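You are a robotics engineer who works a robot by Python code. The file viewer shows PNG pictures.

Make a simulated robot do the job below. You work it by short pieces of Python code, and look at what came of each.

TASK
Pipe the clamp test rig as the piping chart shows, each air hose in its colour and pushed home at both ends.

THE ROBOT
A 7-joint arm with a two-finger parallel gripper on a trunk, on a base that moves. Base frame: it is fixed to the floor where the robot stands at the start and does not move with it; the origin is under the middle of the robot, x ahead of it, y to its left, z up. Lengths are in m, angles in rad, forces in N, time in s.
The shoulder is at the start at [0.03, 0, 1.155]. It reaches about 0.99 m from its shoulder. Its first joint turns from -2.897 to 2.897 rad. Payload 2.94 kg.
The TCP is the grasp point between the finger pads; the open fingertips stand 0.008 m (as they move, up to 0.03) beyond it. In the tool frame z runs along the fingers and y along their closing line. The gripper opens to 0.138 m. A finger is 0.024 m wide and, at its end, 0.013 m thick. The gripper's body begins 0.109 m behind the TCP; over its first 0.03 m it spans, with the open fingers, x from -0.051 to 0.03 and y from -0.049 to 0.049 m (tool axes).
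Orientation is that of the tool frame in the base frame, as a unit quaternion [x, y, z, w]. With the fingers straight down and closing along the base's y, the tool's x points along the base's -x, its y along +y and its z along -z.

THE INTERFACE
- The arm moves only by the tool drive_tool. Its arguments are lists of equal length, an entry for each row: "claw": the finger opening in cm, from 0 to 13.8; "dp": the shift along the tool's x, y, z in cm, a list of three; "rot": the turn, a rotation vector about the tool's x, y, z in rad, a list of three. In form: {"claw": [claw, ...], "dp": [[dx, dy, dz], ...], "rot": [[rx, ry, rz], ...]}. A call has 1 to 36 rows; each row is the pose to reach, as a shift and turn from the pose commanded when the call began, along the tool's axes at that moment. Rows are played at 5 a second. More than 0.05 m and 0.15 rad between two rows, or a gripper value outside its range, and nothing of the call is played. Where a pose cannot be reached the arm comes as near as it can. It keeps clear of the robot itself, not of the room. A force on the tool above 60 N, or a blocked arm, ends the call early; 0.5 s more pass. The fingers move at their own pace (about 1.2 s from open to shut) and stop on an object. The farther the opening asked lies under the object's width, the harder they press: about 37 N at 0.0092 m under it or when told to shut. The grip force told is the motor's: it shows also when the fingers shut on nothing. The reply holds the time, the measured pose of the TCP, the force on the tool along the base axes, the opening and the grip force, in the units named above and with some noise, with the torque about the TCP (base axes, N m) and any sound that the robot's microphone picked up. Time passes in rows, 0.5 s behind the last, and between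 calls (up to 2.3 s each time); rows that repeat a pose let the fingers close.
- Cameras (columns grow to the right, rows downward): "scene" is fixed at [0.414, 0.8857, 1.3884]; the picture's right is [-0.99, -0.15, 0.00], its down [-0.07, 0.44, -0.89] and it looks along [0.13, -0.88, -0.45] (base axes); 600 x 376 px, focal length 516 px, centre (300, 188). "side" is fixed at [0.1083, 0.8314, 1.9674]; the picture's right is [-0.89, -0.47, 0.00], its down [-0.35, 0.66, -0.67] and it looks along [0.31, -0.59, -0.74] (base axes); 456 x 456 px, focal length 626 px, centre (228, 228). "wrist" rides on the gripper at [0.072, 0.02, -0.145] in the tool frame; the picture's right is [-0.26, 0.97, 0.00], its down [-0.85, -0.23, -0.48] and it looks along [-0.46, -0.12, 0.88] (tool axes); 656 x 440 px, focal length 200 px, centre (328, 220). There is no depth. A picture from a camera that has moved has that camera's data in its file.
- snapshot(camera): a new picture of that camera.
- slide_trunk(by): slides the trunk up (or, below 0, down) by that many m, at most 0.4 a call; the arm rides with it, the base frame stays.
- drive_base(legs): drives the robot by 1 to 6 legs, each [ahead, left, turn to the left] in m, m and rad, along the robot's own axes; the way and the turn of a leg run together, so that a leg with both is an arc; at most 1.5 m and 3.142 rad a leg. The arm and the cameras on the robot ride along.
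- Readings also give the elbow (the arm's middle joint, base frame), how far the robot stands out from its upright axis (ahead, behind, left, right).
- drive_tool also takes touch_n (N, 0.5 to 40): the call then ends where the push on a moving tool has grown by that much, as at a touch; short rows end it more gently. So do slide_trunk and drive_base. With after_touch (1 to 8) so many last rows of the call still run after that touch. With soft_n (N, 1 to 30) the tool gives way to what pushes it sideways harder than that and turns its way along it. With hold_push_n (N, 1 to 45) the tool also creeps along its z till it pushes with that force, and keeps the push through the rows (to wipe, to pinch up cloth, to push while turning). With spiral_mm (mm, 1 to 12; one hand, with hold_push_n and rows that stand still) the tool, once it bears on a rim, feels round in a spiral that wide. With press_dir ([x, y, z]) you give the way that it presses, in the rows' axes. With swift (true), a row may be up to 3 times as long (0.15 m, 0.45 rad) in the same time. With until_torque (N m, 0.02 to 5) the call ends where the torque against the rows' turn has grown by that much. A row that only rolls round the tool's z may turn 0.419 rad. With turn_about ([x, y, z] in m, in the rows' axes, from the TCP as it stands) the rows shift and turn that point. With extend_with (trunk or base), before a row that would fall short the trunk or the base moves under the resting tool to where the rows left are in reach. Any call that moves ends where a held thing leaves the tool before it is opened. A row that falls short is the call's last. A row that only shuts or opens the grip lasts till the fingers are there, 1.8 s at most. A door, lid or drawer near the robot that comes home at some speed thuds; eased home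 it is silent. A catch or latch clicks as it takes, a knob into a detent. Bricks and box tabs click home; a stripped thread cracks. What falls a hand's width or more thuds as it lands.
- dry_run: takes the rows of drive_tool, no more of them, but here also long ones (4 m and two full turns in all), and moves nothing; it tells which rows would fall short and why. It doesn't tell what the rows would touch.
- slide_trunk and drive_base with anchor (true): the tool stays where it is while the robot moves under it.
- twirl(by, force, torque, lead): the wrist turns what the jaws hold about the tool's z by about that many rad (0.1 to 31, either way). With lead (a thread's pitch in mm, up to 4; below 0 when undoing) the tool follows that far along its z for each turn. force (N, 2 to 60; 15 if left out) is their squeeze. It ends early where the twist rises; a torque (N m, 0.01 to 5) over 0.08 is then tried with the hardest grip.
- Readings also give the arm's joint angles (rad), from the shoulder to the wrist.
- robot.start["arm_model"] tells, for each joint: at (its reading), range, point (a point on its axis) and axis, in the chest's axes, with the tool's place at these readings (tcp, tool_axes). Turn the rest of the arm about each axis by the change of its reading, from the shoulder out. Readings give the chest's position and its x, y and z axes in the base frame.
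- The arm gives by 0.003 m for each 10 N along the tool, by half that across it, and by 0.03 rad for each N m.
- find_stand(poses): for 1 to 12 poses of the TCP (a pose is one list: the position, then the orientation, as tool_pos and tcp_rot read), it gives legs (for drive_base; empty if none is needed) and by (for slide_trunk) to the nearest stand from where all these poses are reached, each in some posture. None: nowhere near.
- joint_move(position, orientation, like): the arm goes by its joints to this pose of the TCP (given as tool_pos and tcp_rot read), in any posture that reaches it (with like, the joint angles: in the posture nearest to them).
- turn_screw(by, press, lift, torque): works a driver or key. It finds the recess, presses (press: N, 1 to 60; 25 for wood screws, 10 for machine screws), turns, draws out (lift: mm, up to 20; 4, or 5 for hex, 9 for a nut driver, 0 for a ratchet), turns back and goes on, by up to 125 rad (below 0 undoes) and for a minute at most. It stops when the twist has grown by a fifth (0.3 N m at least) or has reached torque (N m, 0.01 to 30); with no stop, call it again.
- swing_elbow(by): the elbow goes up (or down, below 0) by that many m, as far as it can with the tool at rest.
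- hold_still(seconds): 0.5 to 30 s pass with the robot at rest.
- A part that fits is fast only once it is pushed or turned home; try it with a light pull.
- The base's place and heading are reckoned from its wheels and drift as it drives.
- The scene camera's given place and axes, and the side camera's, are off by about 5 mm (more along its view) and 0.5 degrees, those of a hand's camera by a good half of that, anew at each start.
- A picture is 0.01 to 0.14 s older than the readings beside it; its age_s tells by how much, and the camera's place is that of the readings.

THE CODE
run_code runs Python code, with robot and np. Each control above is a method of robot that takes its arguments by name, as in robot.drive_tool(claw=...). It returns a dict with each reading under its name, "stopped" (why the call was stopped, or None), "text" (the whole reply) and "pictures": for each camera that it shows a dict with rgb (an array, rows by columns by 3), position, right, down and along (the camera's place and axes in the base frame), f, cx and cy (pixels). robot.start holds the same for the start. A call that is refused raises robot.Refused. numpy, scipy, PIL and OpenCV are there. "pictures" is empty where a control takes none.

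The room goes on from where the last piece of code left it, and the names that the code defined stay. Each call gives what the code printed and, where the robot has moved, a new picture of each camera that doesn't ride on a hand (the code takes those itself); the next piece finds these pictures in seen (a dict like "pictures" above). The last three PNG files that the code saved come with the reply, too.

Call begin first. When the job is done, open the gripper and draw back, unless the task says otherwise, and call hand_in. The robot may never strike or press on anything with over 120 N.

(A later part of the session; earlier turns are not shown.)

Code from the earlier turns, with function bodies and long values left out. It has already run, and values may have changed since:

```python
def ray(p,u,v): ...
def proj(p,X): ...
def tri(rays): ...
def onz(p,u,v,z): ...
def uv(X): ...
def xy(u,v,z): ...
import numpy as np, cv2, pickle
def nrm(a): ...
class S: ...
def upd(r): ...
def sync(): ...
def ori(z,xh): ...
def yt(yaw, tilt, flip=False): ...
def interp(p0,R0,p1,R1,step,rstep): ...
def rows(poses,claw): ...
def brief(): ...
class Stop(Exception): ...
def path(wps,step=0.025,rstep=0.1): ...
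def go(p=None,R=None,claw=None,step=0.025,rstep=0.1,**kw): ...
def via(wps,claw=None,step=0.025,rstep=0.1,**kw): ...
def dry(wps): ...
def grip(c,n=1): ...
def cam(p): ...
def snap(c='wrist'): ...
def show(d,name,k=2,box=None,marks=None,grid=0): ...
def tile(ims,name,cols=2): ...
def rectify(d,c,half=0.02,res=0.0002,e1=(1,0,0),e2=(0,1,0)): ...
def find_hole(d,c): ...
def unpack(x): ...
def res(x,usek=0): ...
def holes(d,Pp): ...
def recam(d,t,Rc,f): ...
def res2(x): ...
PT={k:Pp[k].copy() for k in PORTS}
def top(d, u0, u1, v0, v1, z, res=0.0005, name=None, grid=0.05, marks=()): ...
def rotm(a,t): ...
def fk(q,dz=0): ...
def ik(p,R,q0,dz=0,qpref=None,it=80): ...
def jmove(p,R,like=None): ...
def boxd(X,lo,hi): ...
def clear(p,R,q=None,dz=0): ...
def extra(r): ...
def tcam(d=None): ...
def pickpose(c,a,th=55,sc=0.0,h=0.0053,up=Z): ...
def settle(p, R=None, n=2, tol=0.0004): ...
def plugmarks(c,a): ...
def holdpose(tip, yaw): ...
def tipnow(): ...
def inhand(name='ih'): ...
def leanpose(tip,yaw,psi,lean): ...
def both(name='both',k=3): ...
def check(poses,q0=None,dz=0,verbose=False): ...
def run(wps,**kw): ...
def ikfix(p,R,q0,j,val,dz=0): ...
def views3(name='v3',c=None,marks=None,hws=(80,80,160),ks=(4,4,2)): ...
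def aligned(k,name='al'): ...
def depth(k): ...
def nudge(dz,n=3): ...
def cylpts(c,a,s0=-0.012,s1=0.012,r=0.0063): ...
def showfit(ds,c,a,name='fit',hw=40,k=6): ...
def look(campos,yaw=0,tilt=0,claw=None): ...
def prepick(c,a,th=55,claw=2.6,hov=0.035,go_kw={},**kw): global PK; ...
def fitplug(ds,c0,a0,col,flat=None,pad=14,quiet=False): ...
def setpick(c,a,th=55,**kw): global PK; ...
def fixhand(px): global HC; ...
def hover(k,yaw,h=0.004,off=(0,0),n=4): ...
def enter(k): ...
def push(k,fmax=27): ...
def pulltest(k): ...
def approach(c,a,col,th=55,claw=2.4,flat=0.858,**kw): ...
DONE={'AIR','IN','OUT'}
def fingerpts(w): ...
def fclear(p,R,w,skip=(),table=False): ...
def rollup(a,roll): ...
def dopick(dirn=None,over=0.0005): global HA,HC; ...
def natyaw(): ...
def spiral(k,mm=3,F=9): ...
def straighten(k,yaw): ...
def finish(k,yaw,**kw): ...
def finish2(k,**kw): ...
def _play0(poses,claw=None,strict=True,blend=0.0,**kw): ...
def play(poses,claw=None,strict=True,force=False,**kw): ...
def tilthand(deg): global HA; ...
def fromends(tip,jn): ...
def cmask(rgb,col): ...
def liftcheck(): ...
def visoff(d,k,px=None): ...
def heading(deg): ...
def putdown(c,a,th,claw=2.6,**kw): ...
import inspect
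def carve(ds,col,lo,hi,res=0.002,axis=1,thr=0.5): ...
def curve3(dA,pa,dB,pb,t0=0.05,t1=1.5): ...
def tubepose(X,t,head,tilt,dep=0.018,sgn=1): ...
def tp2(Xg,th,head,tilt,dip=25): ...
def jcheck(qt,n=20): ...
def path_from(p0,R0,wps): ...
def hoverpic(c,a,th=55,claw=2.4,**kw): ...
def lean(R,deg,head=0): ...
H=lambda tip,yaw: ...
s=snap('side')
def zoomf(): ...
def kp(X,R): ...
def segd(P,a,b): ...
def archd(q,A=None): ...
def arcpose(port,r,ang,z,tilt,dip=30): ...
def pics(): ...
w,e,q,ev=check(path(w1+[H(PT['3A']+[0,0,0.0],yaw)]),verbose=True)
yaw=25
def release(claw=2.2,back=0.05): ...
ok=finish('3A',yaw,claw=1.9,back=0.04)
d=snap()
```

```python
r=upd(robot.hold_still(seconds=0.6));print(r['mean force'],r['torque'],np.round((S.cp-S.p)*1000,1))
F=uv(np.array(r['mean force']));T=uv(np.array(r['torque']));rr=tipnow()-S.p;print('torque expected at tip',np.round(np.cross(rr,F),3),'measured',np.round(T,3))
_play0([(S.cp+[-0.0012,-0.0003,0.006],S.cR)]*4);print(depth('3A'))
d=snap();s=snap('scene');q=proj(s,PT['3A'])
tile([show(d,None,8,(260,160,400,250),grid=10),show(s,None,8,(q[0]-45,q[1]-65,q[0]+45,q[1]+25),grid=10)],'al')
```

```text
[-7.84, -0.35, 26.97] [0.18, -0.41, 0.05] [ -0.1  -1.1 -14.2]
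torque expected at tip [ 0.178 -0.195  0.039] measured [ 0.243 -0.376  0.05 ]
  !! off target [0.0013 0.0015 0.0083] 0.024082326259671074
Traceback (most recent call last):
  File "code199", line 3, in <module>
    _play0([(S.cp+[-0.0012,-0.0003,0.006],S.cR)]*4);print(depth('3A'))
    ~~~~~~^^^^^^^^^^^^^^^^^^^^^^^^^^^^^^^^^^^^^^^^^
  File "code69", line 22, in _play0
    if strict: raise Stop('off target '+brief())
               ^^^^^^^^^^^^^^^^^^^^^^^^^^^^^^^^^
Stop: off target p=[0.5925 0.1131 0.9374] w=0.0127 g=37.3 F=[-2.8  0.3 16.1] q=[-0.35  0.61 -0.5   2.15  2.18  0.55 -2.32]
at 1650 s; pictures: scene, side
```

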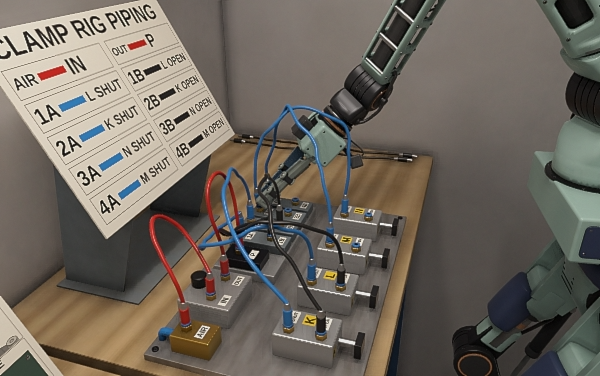

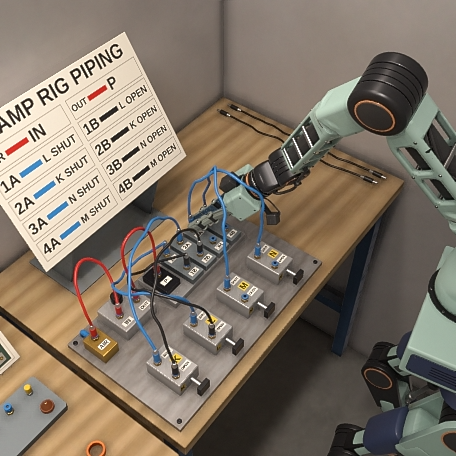

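```python
print(depth('3A'),np.round((S.cp-S.p)*1000,1))
d=snap();s=snap('scene');q=proj(s,PT['3A'])
tile([show(d,None,8,(260,160,400,250),grid=10),show(s,None,8,(q[0]-45,q[1]-65,q[0]+45,q[1]+25),grid=10)],'al')
```

```text
tip-port [  0.3   1.1 -10.8] mm axis [1.2 0.6] F=[-2.8  0.3 16.1] [0. 0. 0.]
at 1650 s; pictures: none, as the robot has not moved
```

```python
tile([show(d,None,8,(260,160,400,250),grid=10),show(s,None,8,(q[0]-30,q[1]-65,q[0]+35,q[1]+25),grid=10)],'al',1)
```

```text
at 1650 s; pictures: al.png
```

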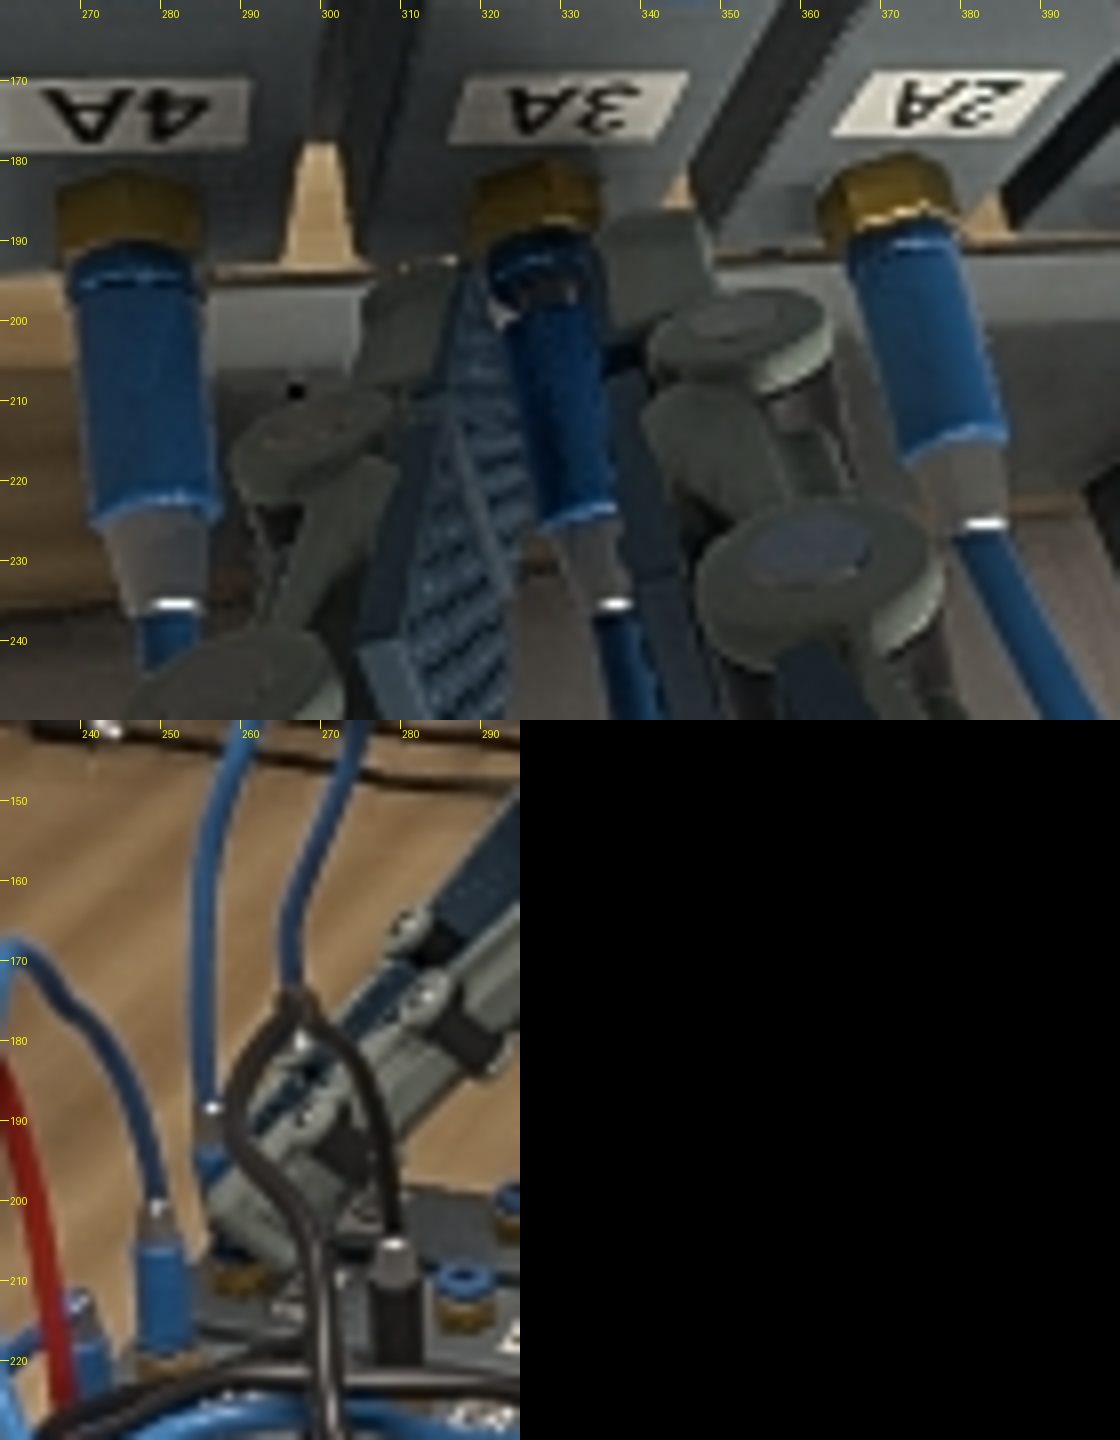

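```python
def shift(dp,n=3):
    dp=np.asarray(dp,float);r=upd(robot.drive_tool(**rows([(S.cp+dp,S.cR)]*n,0.0)));S.cp=S.cp+dp
    if r['stopped']: sync()
    return r,uv(np.array(r.get('mean force',r['contact_force'])))
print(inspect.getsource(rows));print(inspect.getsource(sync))
```

```text
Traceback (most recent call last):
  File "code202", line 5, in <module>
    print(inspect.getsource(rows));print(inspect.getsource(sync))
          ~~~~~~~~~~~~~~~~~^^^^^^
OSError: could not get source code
at 1650 s; pictures: none, as the robot has not moved
```

```python
r,F=shift([0,0,0.007]);print(depth('3A'),F)
for i in range(3):
    r,F=shift([np.clip(F[0]*0.00025,-0.001,0.001)-(0.0008 if i==0 else 0),np.clip(F[1]*0.00025,-0.001,0.001),np.clip((F[2]-1)*0.0004,-0.001,0.002)]);print(depth('3A'),np.round(F,1),r['torque'])
sync()
def push(k,fmax=33):
    heard=False;F=np.zeros(3)
    for i in range(26):
        r,F=shift([np.clip(F[0]*0.00015,-0.0006,0.0006),np.clip(F[1]*0.00015,-0.0006,0.0006),-0.003 if i<2 else -0.0018]);ex=extra(r)
        if ex or i%3==2: print('  ',depth(k),np.round(F,1),ex)
        if 'snap' in ex or 'click' in ex: heard=True;break
        if r['stopped'] or F[2]>fmax or np.hypot(*F[:2])>14: print('limit',depth(k));break
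    if heard:
        for i in range(4):
            r=nudge(-0.002)
            if r['mean force'][2]>16: break
    print('bottom',depth(k),'SNAP' if heard else 'NO SNAP');return heard
ok=push('3A')
d=snap();s=snap('scene')
tile([show(d,None,8,(260,160,400,250),grid=10),show(s,None,8,(q[0]-30,q[1]-65,q[0]+35,q[1]+25),grid=10)],'al',1)
```

```text
tip-port [ -0.3   0.9 -10.6] mm axis [0.6 0.3] F=[-1.2  0.1  2.7] [-0.4844  0.4888  3.83  ]
tip-port [ -0.5   0.9 -10.6] mm axis [0.5 0.3] F=[0.1 0.  2.2] [0.3 0.5 2.2] [0.08, -0.16, 0.01]
tip-port [ -0.3   0.1 -10.4] mm axis [0.6 0.3] F=[2.1 0.7 3.1] [2.5 1.  2.6] [0.08, -0.2, 0.05]
tip-port [ -0.3   0.  -10.5] mm axis [0.5 0.2] F=[1.2 0.3 2.7] [1.4 0.6 3.2] [0.07, -0.17, 0.02]
   tip-port [ -0.3   0.1 -10.6] mm axis [1.1 0.5] F=[-0.7 -0.  14.7] [-0.9 -0.6 13.5] 
   tip-port [ -0.6  -0.7 -12.8] mm axis [1.2 0.5] F=[-2.9 -1.4 16.5] [-3.4 -0.7 17.4] heard: snap
bottom tip-port [ -0.6  -0.2 -13.8] mm axis [1.4 0.7] F=[-1.4 -0.7 16.9] SNAP
at 1657 s; pictures: scene, side, al.png
```

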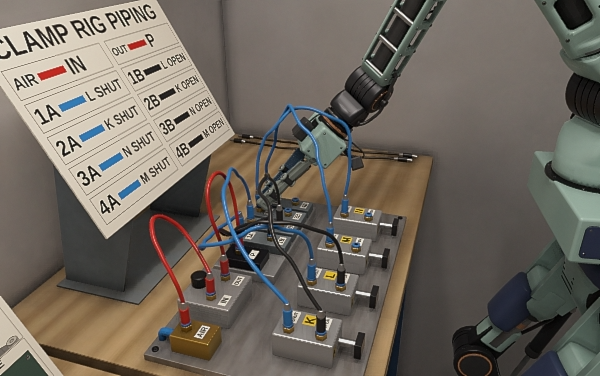

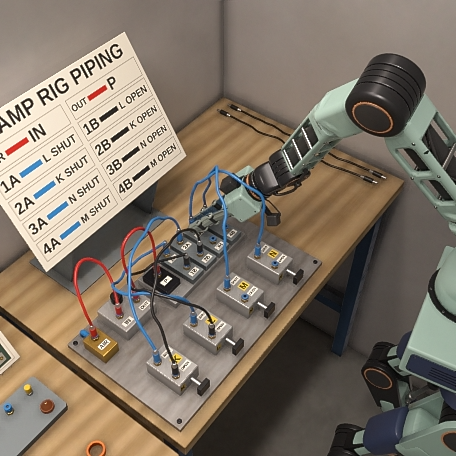

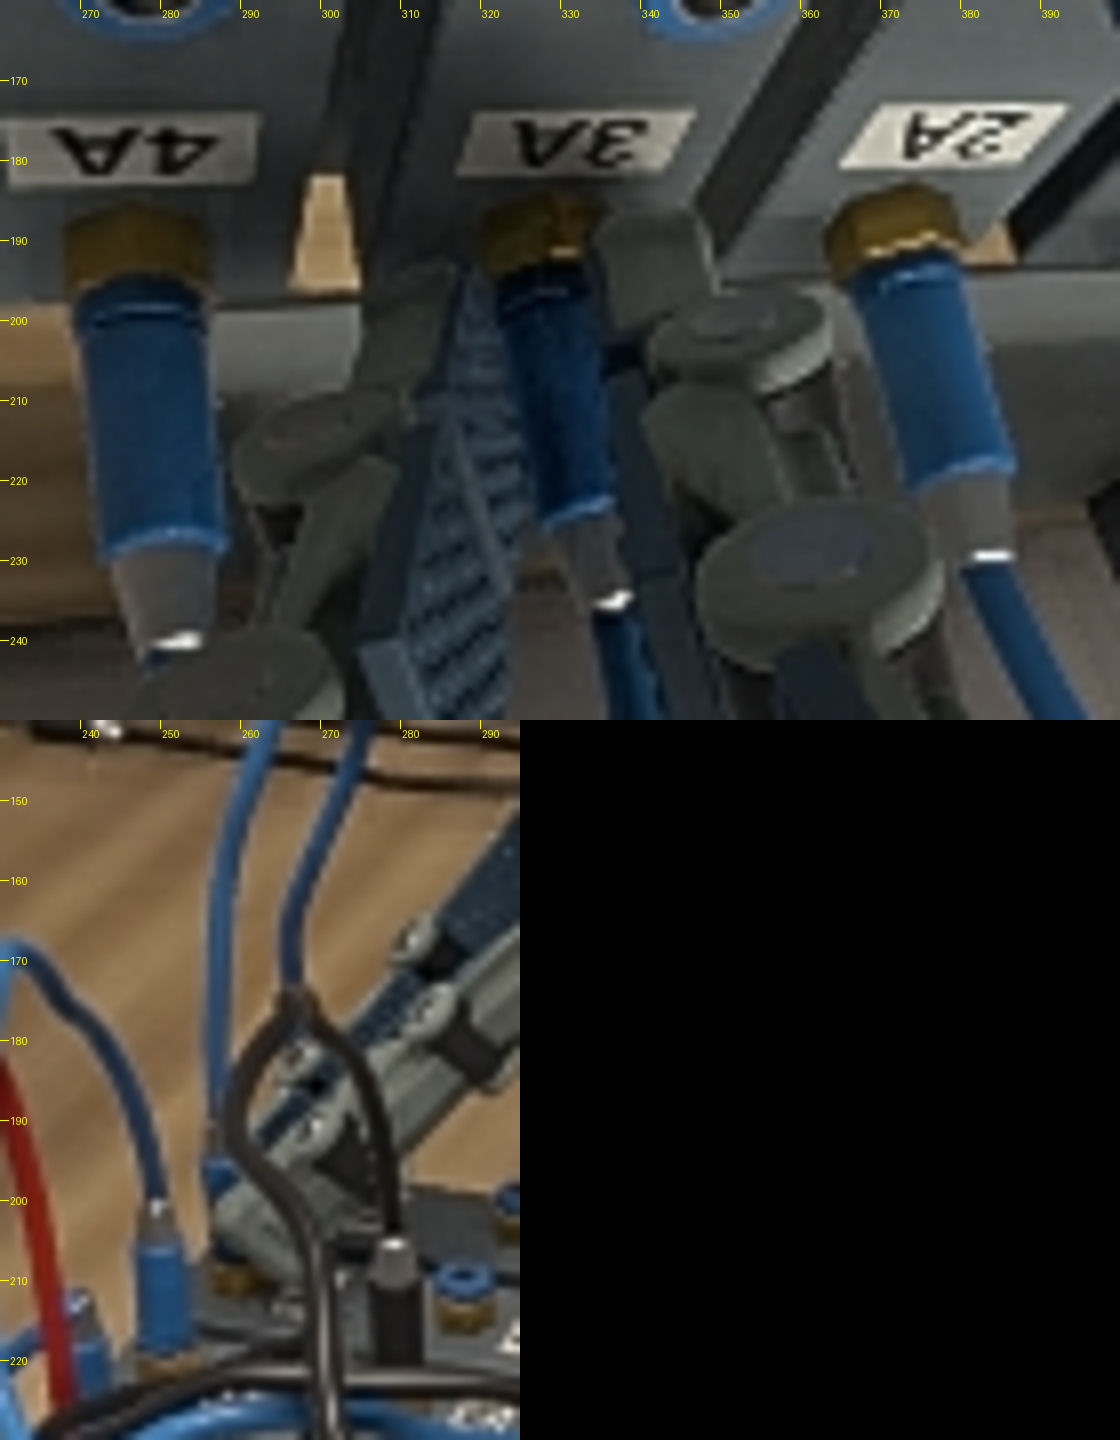

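```python
ok=pulltest('3A');print(ok)
if ok:
    release(claw=1.9,back=0.05);DONE.add('3A');print(brief())
    ims=pics()
    r=via([(S.cp+[-0.03,-0.05,0.01],yt(50,38)),(S.cp+[-0.03,-0.13,0.03],yt(60,30))],step=0.005,rstep=0.04,touch_n=2.5,strict=False);print(brief(),r['stopped'])
    upd(robot.hold_still(seconds=2));ims+=pics();tile(ims,'b1',2);show(snap(),'lk',2)
```

```text
pull [3.84, -2.5, -5.2] moved -0.7 
reseat tip-port [ -1.    0.5 -13.3] mm axis [0.9 0.2] F=[-1.6 -3.5 13.9] 
True
RETREAT stopped in row 8: the force on the tool changed by as much as was asked; the commanded pose now lies on the row's line, as far along as the tool got
p=[0.5741 0.1037 0.9559] w=0.0188 g=0.0 F=[-0.   0.7 -1.5] q=[-0.36  0.52 -0.52  2.2   2.1   0.51 -2.28]
p=[0.5728 0.0996 0.9556] w=0.0188 g=0.1 F=[ 1.8  0.7 -2.1] q=[-0.34  0.52 -0.52  2.21  2.07  0.52 -2.29] stopped in row 3: the force on the tool changed by as much as was asked; the commanded pose now lies on the row's line, as far along as the tool got
at 1668 s; pictures: scene, side, b1.png, lk.png
```

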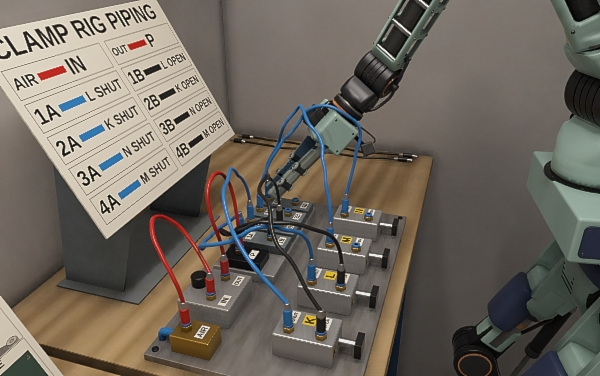

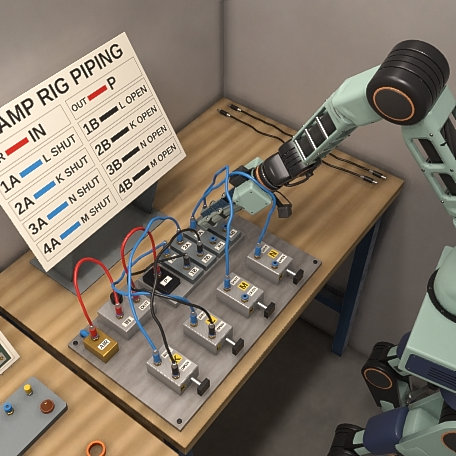

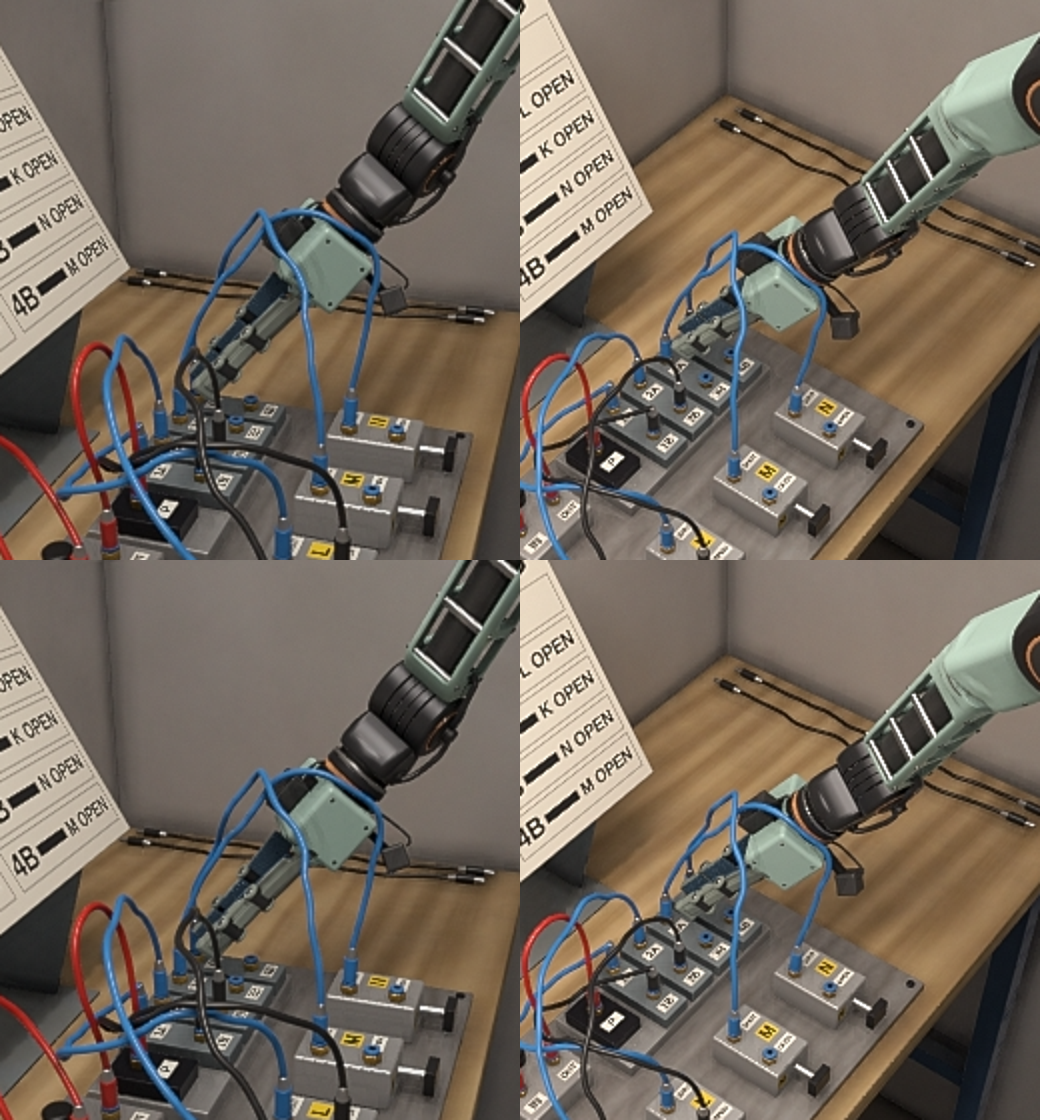

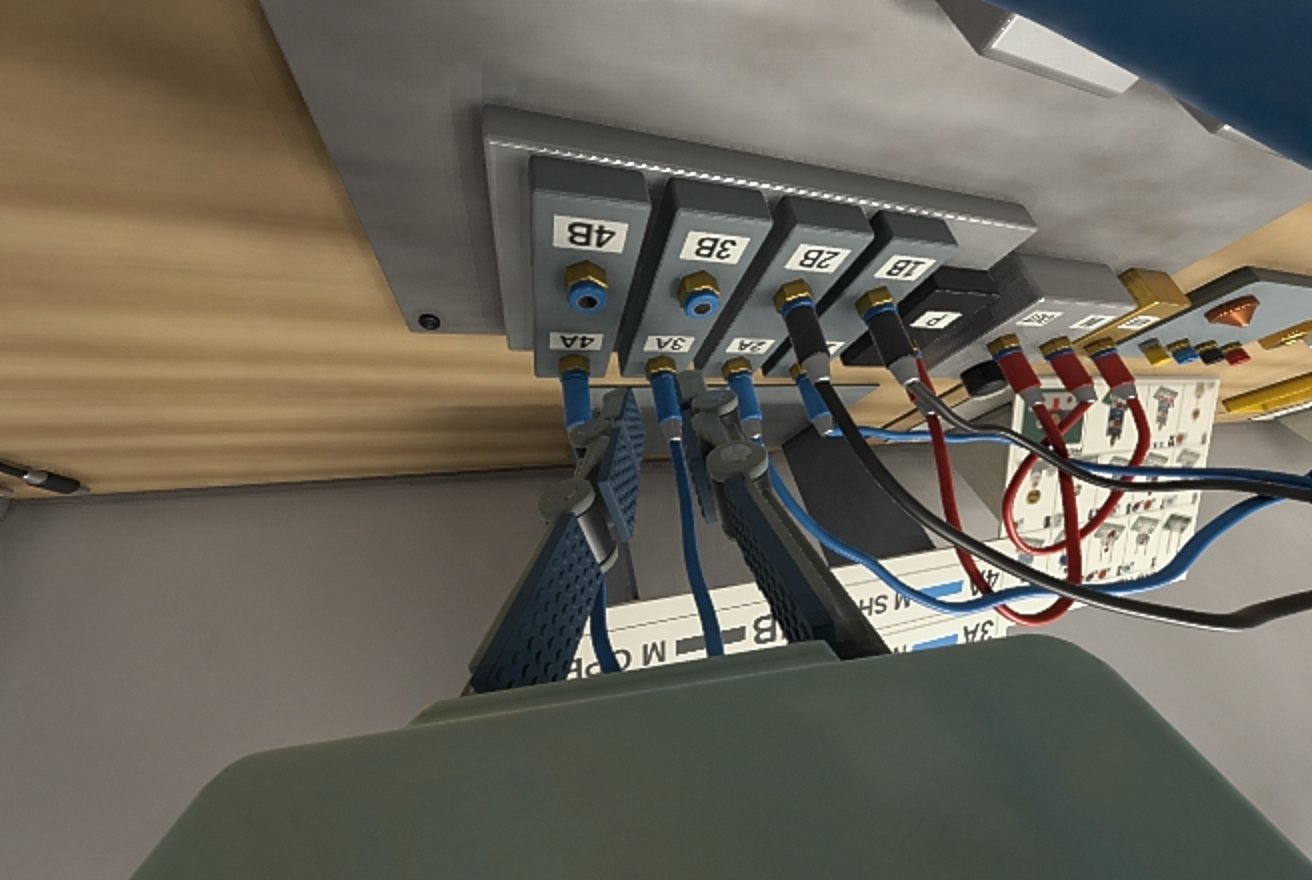

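```python
sync()
FT=np.array([0,0,0.02]);ft=S.p+S.R@FT;print(ft)
def fp(X,R): return np.array(X)-R@FT,R
wps=[fp(ft+[0.0,0,-0.003],yt(32,52)),fp(ft+[-0.012,-0.004,-0.003],yt(55,54)),fp(ft+[-0.022,-0.012,-0.003],yt(72,54))]
check(path(wps),verbose=True)
for x in wps: print(fclear(*x,0.019))
ims=[]
r=via(wps[:1],step=0.004,rstep=0.02,touch_n=2.5,strict=False);print(brief(),r['stopped']);ims+=pics()
if not r['stopped']:
    r=via(wps[1:],step=0.004,rstep=0.02,touch_n=2.5,strict=False);print(brief(),r['stopped']);ims+=pics()
tile(ims,'b1',2)
```

```text
[0.584  0.1057 0.9402]
chk {'rig': 0.038} err 0.0 minJ6 0.65 minJ2 0.55 lim 0.29 elbow v 0.03 q [ 0.01  0.84 -0.57  1.85  1.5   1.36 -2.57]
(0.0083, '4A', 0.9243)
(0.0131, '3B', 0.9242)
(0.0166, '4B', 0.9242)
p=[0.5698 0.0966 0.9493] w=0.0188 g=0.0 F=[-0.4 -0.3  0. ] q=[-0.27  0.63 -0.56  2.28  2.25  0.88 -2.58] None
p=[0.556  0.0785 0.9488] w=0.0188 g=0.0 F=[ 0.4  0.3 -0.1] q=[ 0.    0.83 -0.57  1.86  1.5   1.35 -2.56] None
at 1678 s; pictures: scene, side, b1.png
```

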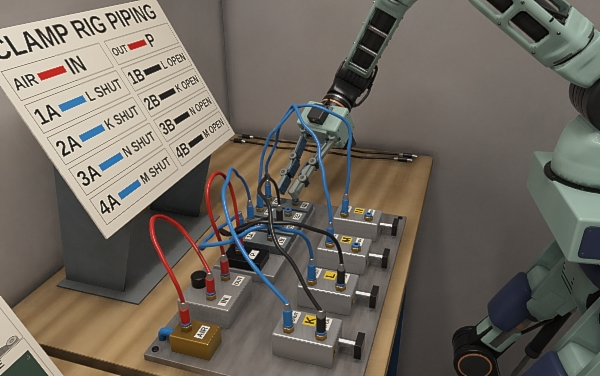

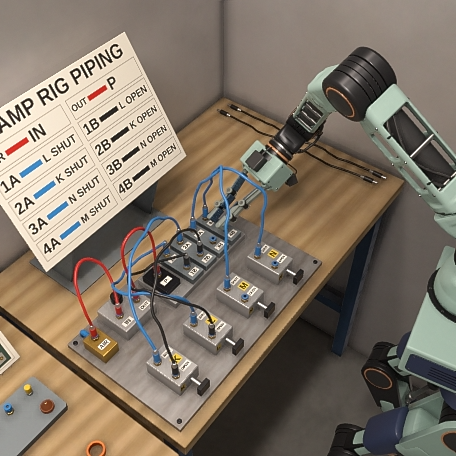

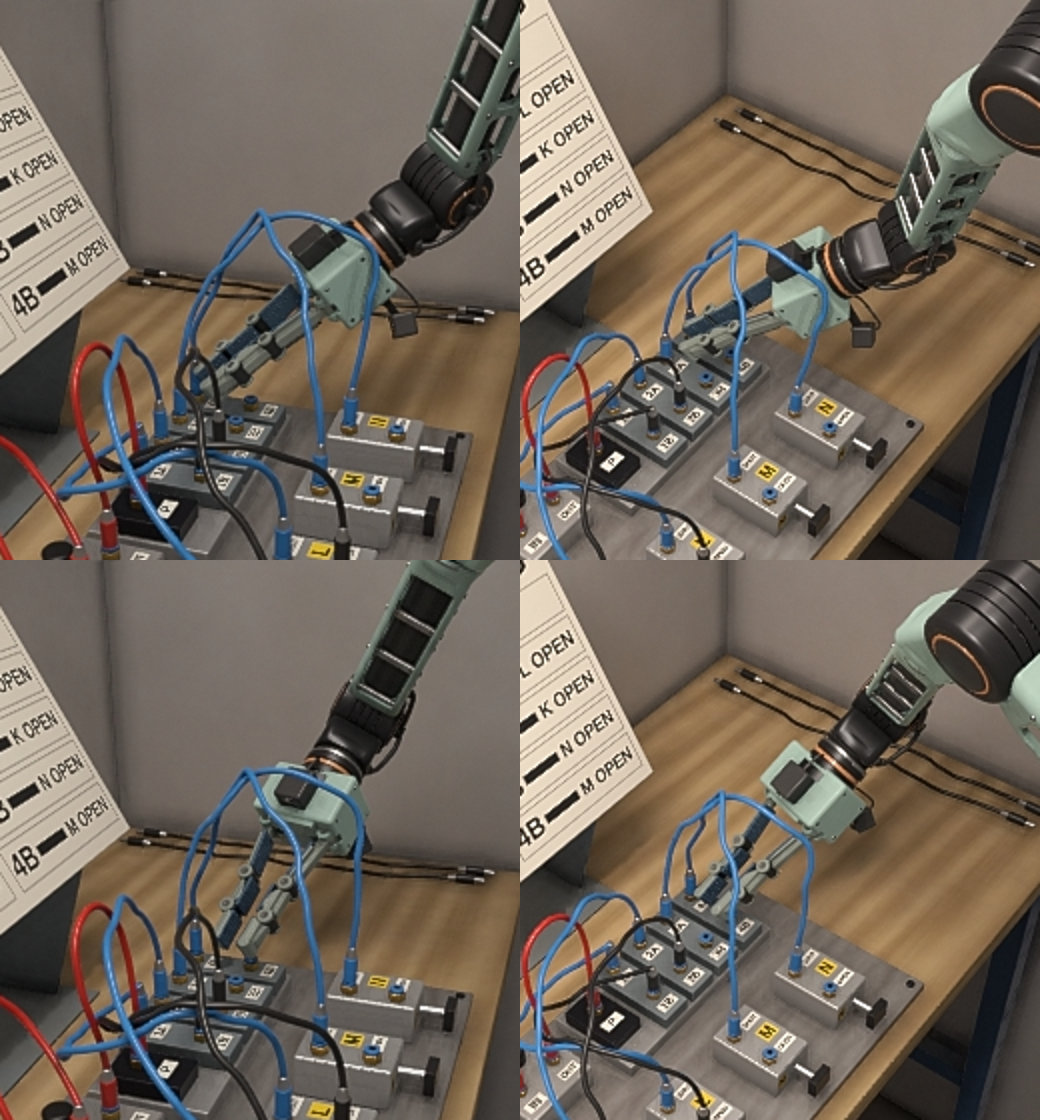

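```python
r=go(S.cp+[-0.02,-0.10,0.03],step=0.006,touch_n=2.5,strict=False);print(brief(),r['stopped'])
run([((0.50,-0.14,1.03),yt(50,15))])
d1=look((0.44,-0.27,1.09),10,-15)
top(d1,0.32,0.52,-0.39,-0.22,0.858,0.00025,'lk',grid=0.02)
c=np.array([0.3855,-0.3135,0.858])
for hd in (-176,-170):
  for th in (55,48):
    p,R=pickpose(c,heading(hd),th);w,e,q,ev=check(path([(p+[0,0,0.07],R),(p,R)]),verbose=True)
```

```text
p=[ 0.5344 -0.0235  0.9774] w=0.0188 g=0.1 F=[ 0.5 -0.1 -0.1] q=[ 0.17  0.83 -0.65  1.79  1.36  1.5  -2.58] None
chk {} err 0.0 minJ6 1.18 minJ2 0.63 lim 0.48 elbow v -0.01 q [-0.21  0.64 -1.09  1.82  0.91  1.18 -1.95]
p=[ 0.4984 -0.1397  1.0296] w=0.0188 g=0.0 F=[ 0.9 -0.4 -0.6] q=[-0.22  0.64 -1.11  1.82  0.92  1.18 -1.96] elbow [0.25 0.06 1.43]
chk {'wall': 0.02, 'table': 0.031} err 0.0 minJ6 1.45 minJ2 1.2 lim 0.11 elbow v -0.06 q [ 0.24  1.59 -1.19  0.85  0.55  1.86 -0.96]
chk {'wall': 0.02, 'table': 0.036} err 0.0 minJ6 1.45 minJ2 1.2 lim 0.23 elbow v -0.03 q [ 0.18  1.51 -1.19  1.03  0.6   1.72 -1.01]
chk {'wall': 0.029, 'table': 0.031} err 0.0 minJ6 1.45 minJ2 1.2 lim 0.2 elbow v -0.03 q [ 0.16  1.58 -1.2   0.95  0.52  1.76 -1.04]
chk {'wall': 0.028, 'table': 0.036} err 0.0 minJ6 1.44 minJ2 1.2 lim 0.31 elbow v -0.01 q [ 0.11  1.5  -1.19  1.11  0.57  1.63 -1.09]
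at 1687 s; pictures: scene, side, lk.png
```

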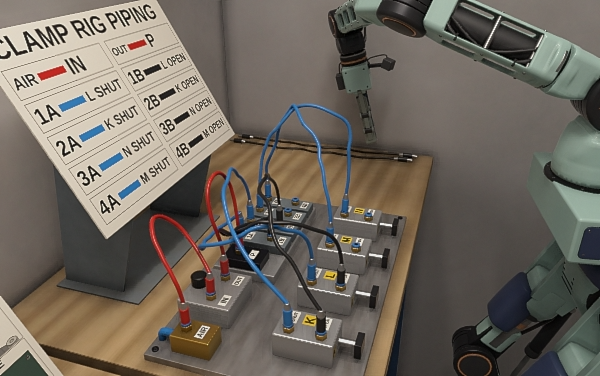

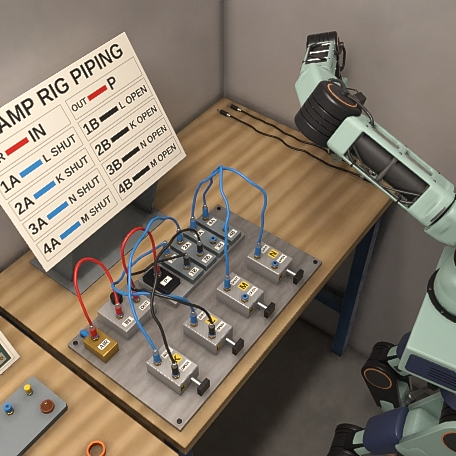

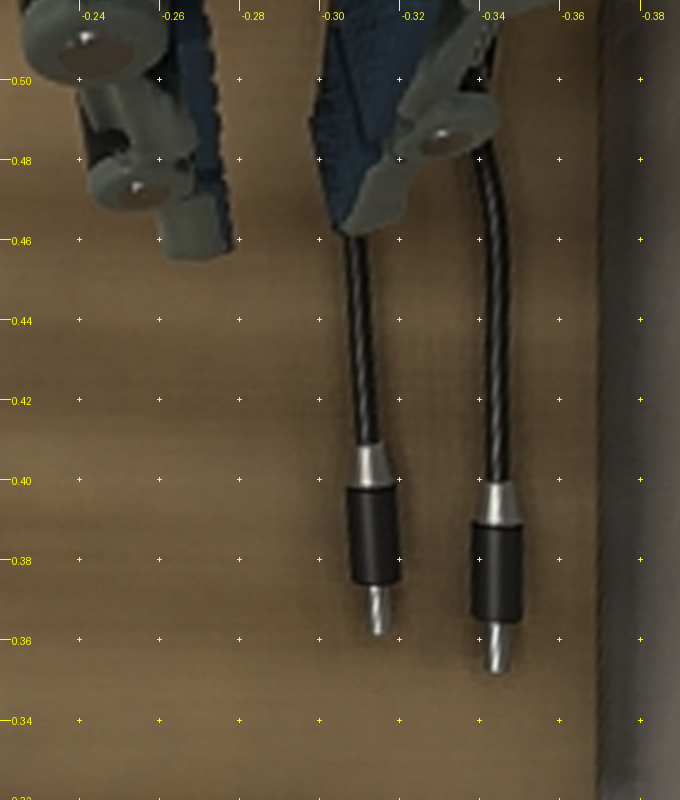

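```python
c=np.array([0.386,-0.3125,0.858]);a=heading(-172)
p,R=pickpose(c,a,52)
r=via([(p+[0,0.01,0.07],R)],step=0.01,rstep=0.06,touch_n=4,strict=False);print(brief(),r['stopped'])
d=hoverpic(c,a,52,1.9)
```

```text
p=[ 0.3994 -0.3016  0.9481] w=0.0188 g=0.0 F=[ 0.3 -0.4  0. ] q=[ 0.1   1.44 -1.24  1.08  0.49  1.78 -1.1 ] None
p=[ 0.3967 -0.3103  0.9129] w=0.0188 g=0.0 F=[ 0.8  0.9 -0.2] q=[ 0.14  1.48 -1.2   1.05  0.5   1.75 -1.07]
at 1692 s; pictures: scene, side, pre.png
```

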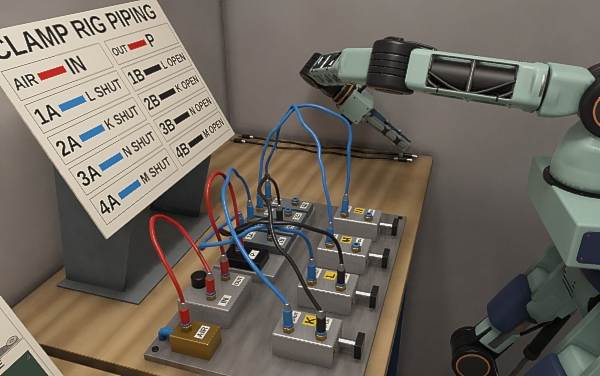

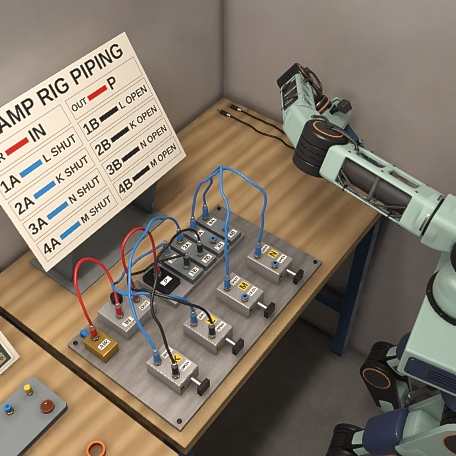

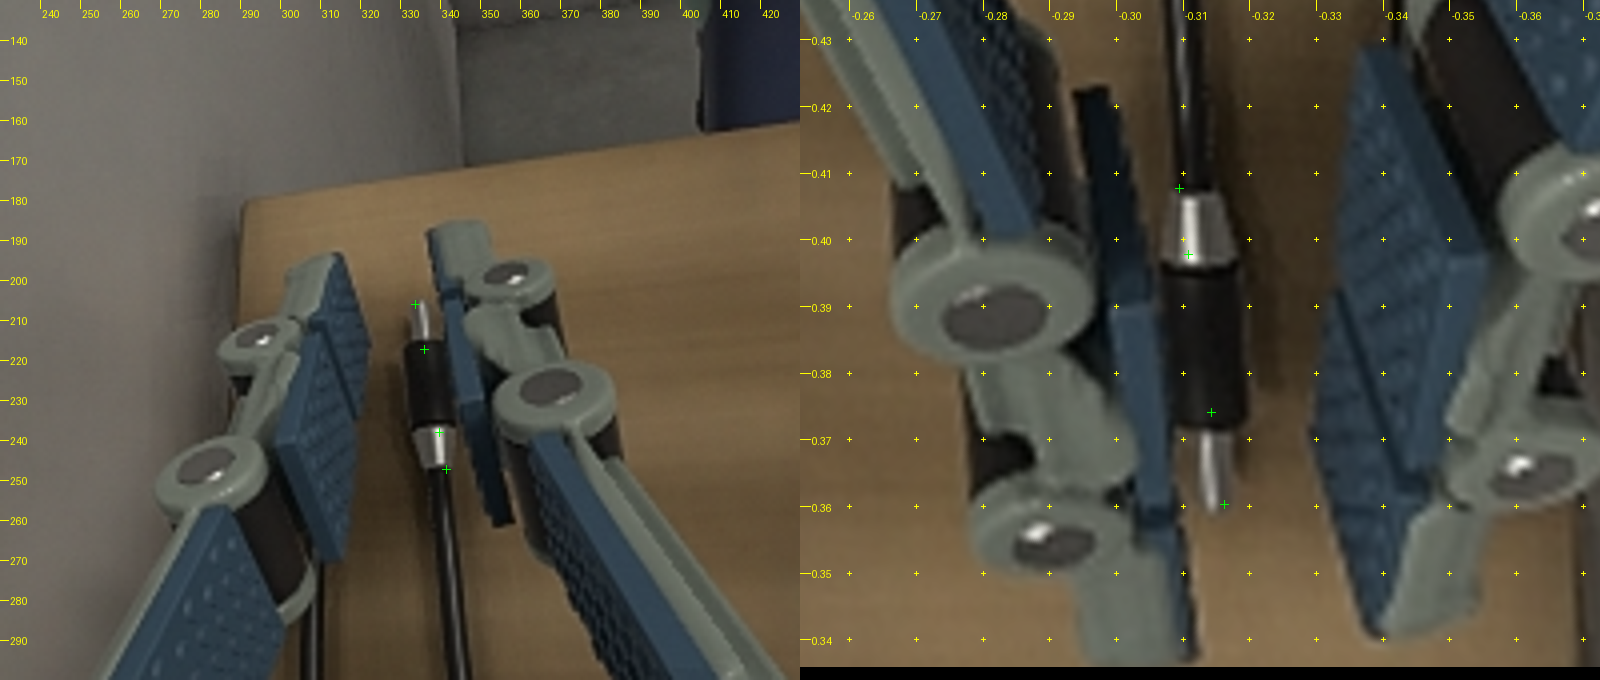

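```python
setpick(np.array([0.3848,-0.3127,0.858]),heading(-173),52)
im=dopick(over=0.004); liftcheck(); print(brief())
ims=[im,inhand(None)]
go(S.cp+[0.004,0.02,0.04],step=0.006)
run([((0.43,-0.26,1.03),yt(5,-32)),((0.46,-0.22,1.17),yt(0,-15)),((0.47,-0.17,1.31),yt(-10,-3))],step=0.012,rstep=0.05)
upd(robot.hold_still(seconds=1));ims.append(inhand(None))
tile(ims,'ih',3)
```

```text
down [ 0.0005  0.0018 -0.0014]
p=[ 0.3979 -0.3093  0.8766] w=0.0132 g=36.6 F=[ 1.4 -0.3  0.1] q=[ 0.17  1.52 -1.16  1.    0.52  1.74 -1.02]
in hand [-0.0065 -0.002   0.022 ] [0.6127 0.0009 0.7903]
p=[ 0.3983 -0.3122  0.8867] w=0.0132 g=37.1 F=[-1.  -0.4  0. ] q=[ 0.17  1.5  -1.16  1.    0.5   1.75 -1.03]
chk {'wall': 0.052} err 0.0011 minJ6 1.7 minJ2 0.66 lim 0.0 elbow v 0.0 q [-0.15  0.66 -1.48  0.99  0.69  2.01 -0.66]
p=[ 0.473  -0.1708  1.3119] w=0.0132 g=36.6 F=[ 0.1 -1.3 -0.4] q=[-0.1   0.59 -1.29  0.97  0.58  1.97 -0.58] elbow [0.24 0.03 1.44]
at 1712 s; pictures: scene, side, ih.png
```

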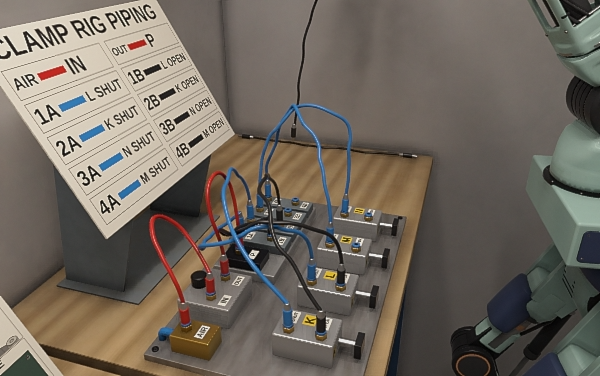

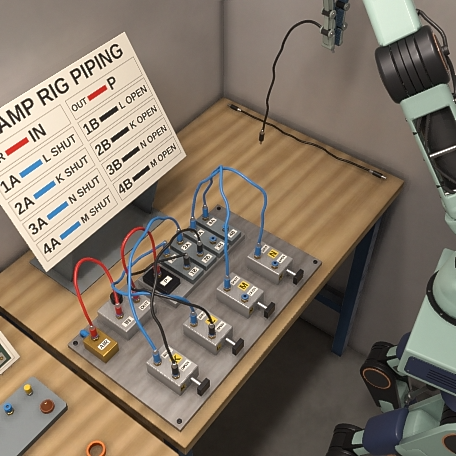

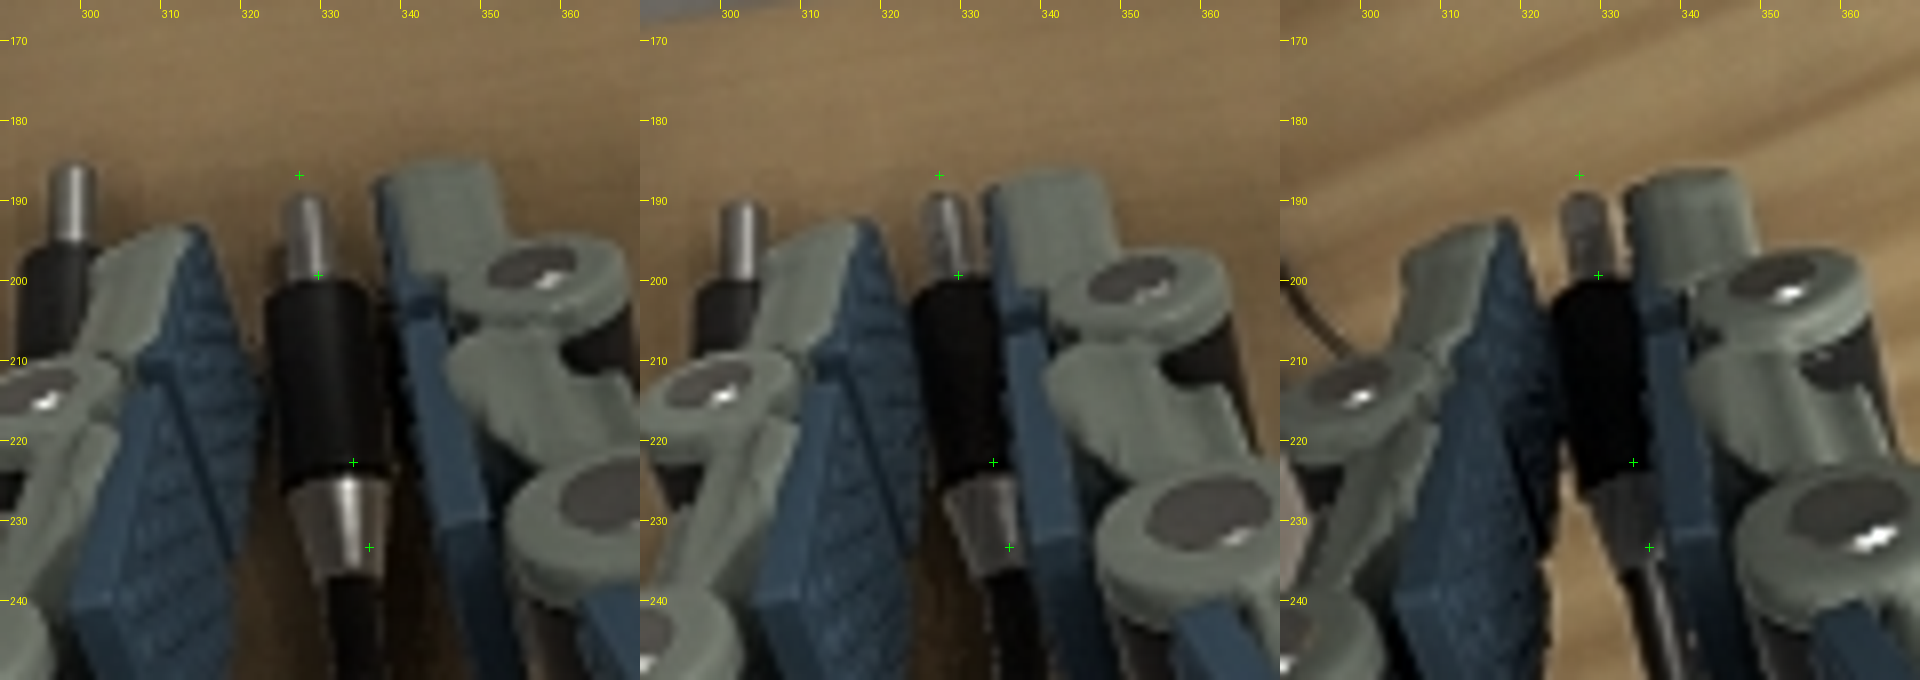

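```python
fixhand((327.7,189.0))
run([((0.46,-0.14,1.31),yt(-35,0)),((0.445,-0.10,1.30),yt(-62,3))],step=0.012,rstep=0.06);upd(robot.hold_still(seconds=1.5))
ds=views3('v3',np.array([0.5,-0.22,0.92]),hws=(80,80,160),ks=(4,4,2))
yaw=-60
pe,Re=holdpose(PT['NO']+[0,0,0.004],yaw);print(fclear(pe,Re,0.022,skip=('NO',)))
wps=[((0.445,-0.10,1.25),yt(-62,6)),((0.43,-0.04,1.19),yt(-62,14)),((0.41,0.02,1.12),yt(-62,24)),H((0.40,0.075,1.01),yaw),H(PT['NO']+[0,0,0.03],yaw)]
for i in range(1,len(wps)+1): check(path(wps[:i]),verbose=True)
_=check(path(wps+[(pe,Re)]),verbose=True)
```

```text
HC [-0.0083  0.0003  0.021 ]
chk {} err 0.0 minJ6 1.82 minJ2 0.55 lim 0.06 elbow v 0.04 q [-0.65  0.59 -1.75  1.33  0.6   1.82  0.31]
p=[ 0.4447 -0.1004  1.3   ] w=0.0132 g=36.8 F=[ 0.4 -0.6 -0.2] q=[-0.65  0.59 -1.74  1.32  0.59  1.82  0.32] elbow [0.19 0.13 1.44]
(0.0146, 'NS', 0.9293)
chk {} err 0.0 minJ6 1.64 minJ2 0.6 lim 0.25 elbow v 0.13 q [-0.79  0.64 -1.81  1.53  0.6   1.64  0.29]
chk {} err 0.0 minJ6 1.43 minJ2 0.6 lim 0.25 elbow v 0.13 q [-1.13  0.81 -1.97  1.84  0.66  1.43  0.34]
chk {} err 0.0 minJ6 1.25 minJ2 0.6 lim 0.25 elbow v 0.13 q [-1.39  1.07 -1.98  2.09  0.76  1.25  0.44]
chk {} err 0.0 minJ6 1.15 minJ2 0.6 lim 0.25 elbow v 0.13 q [-1.64  1.4  -1.85  2.2   0.87  1.15  0.67]
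chk {} err 0.0 minJ6 1.12 minJ2 0.6 lim 0.25 elbow v 0.13 q [-1.67  1.49 -1.7   2.21  0.99  1.12  0.75]
chk {'rig': 0.054} err 0.0 minJ6 1.08 minJ2 0.6 lim 0.25 elbow v 0.13 q [-1.67  1.51 -1.64  2.22  1.05  1.08  0.77]
at 1720 s; pictures: scene, side, v3.png
```

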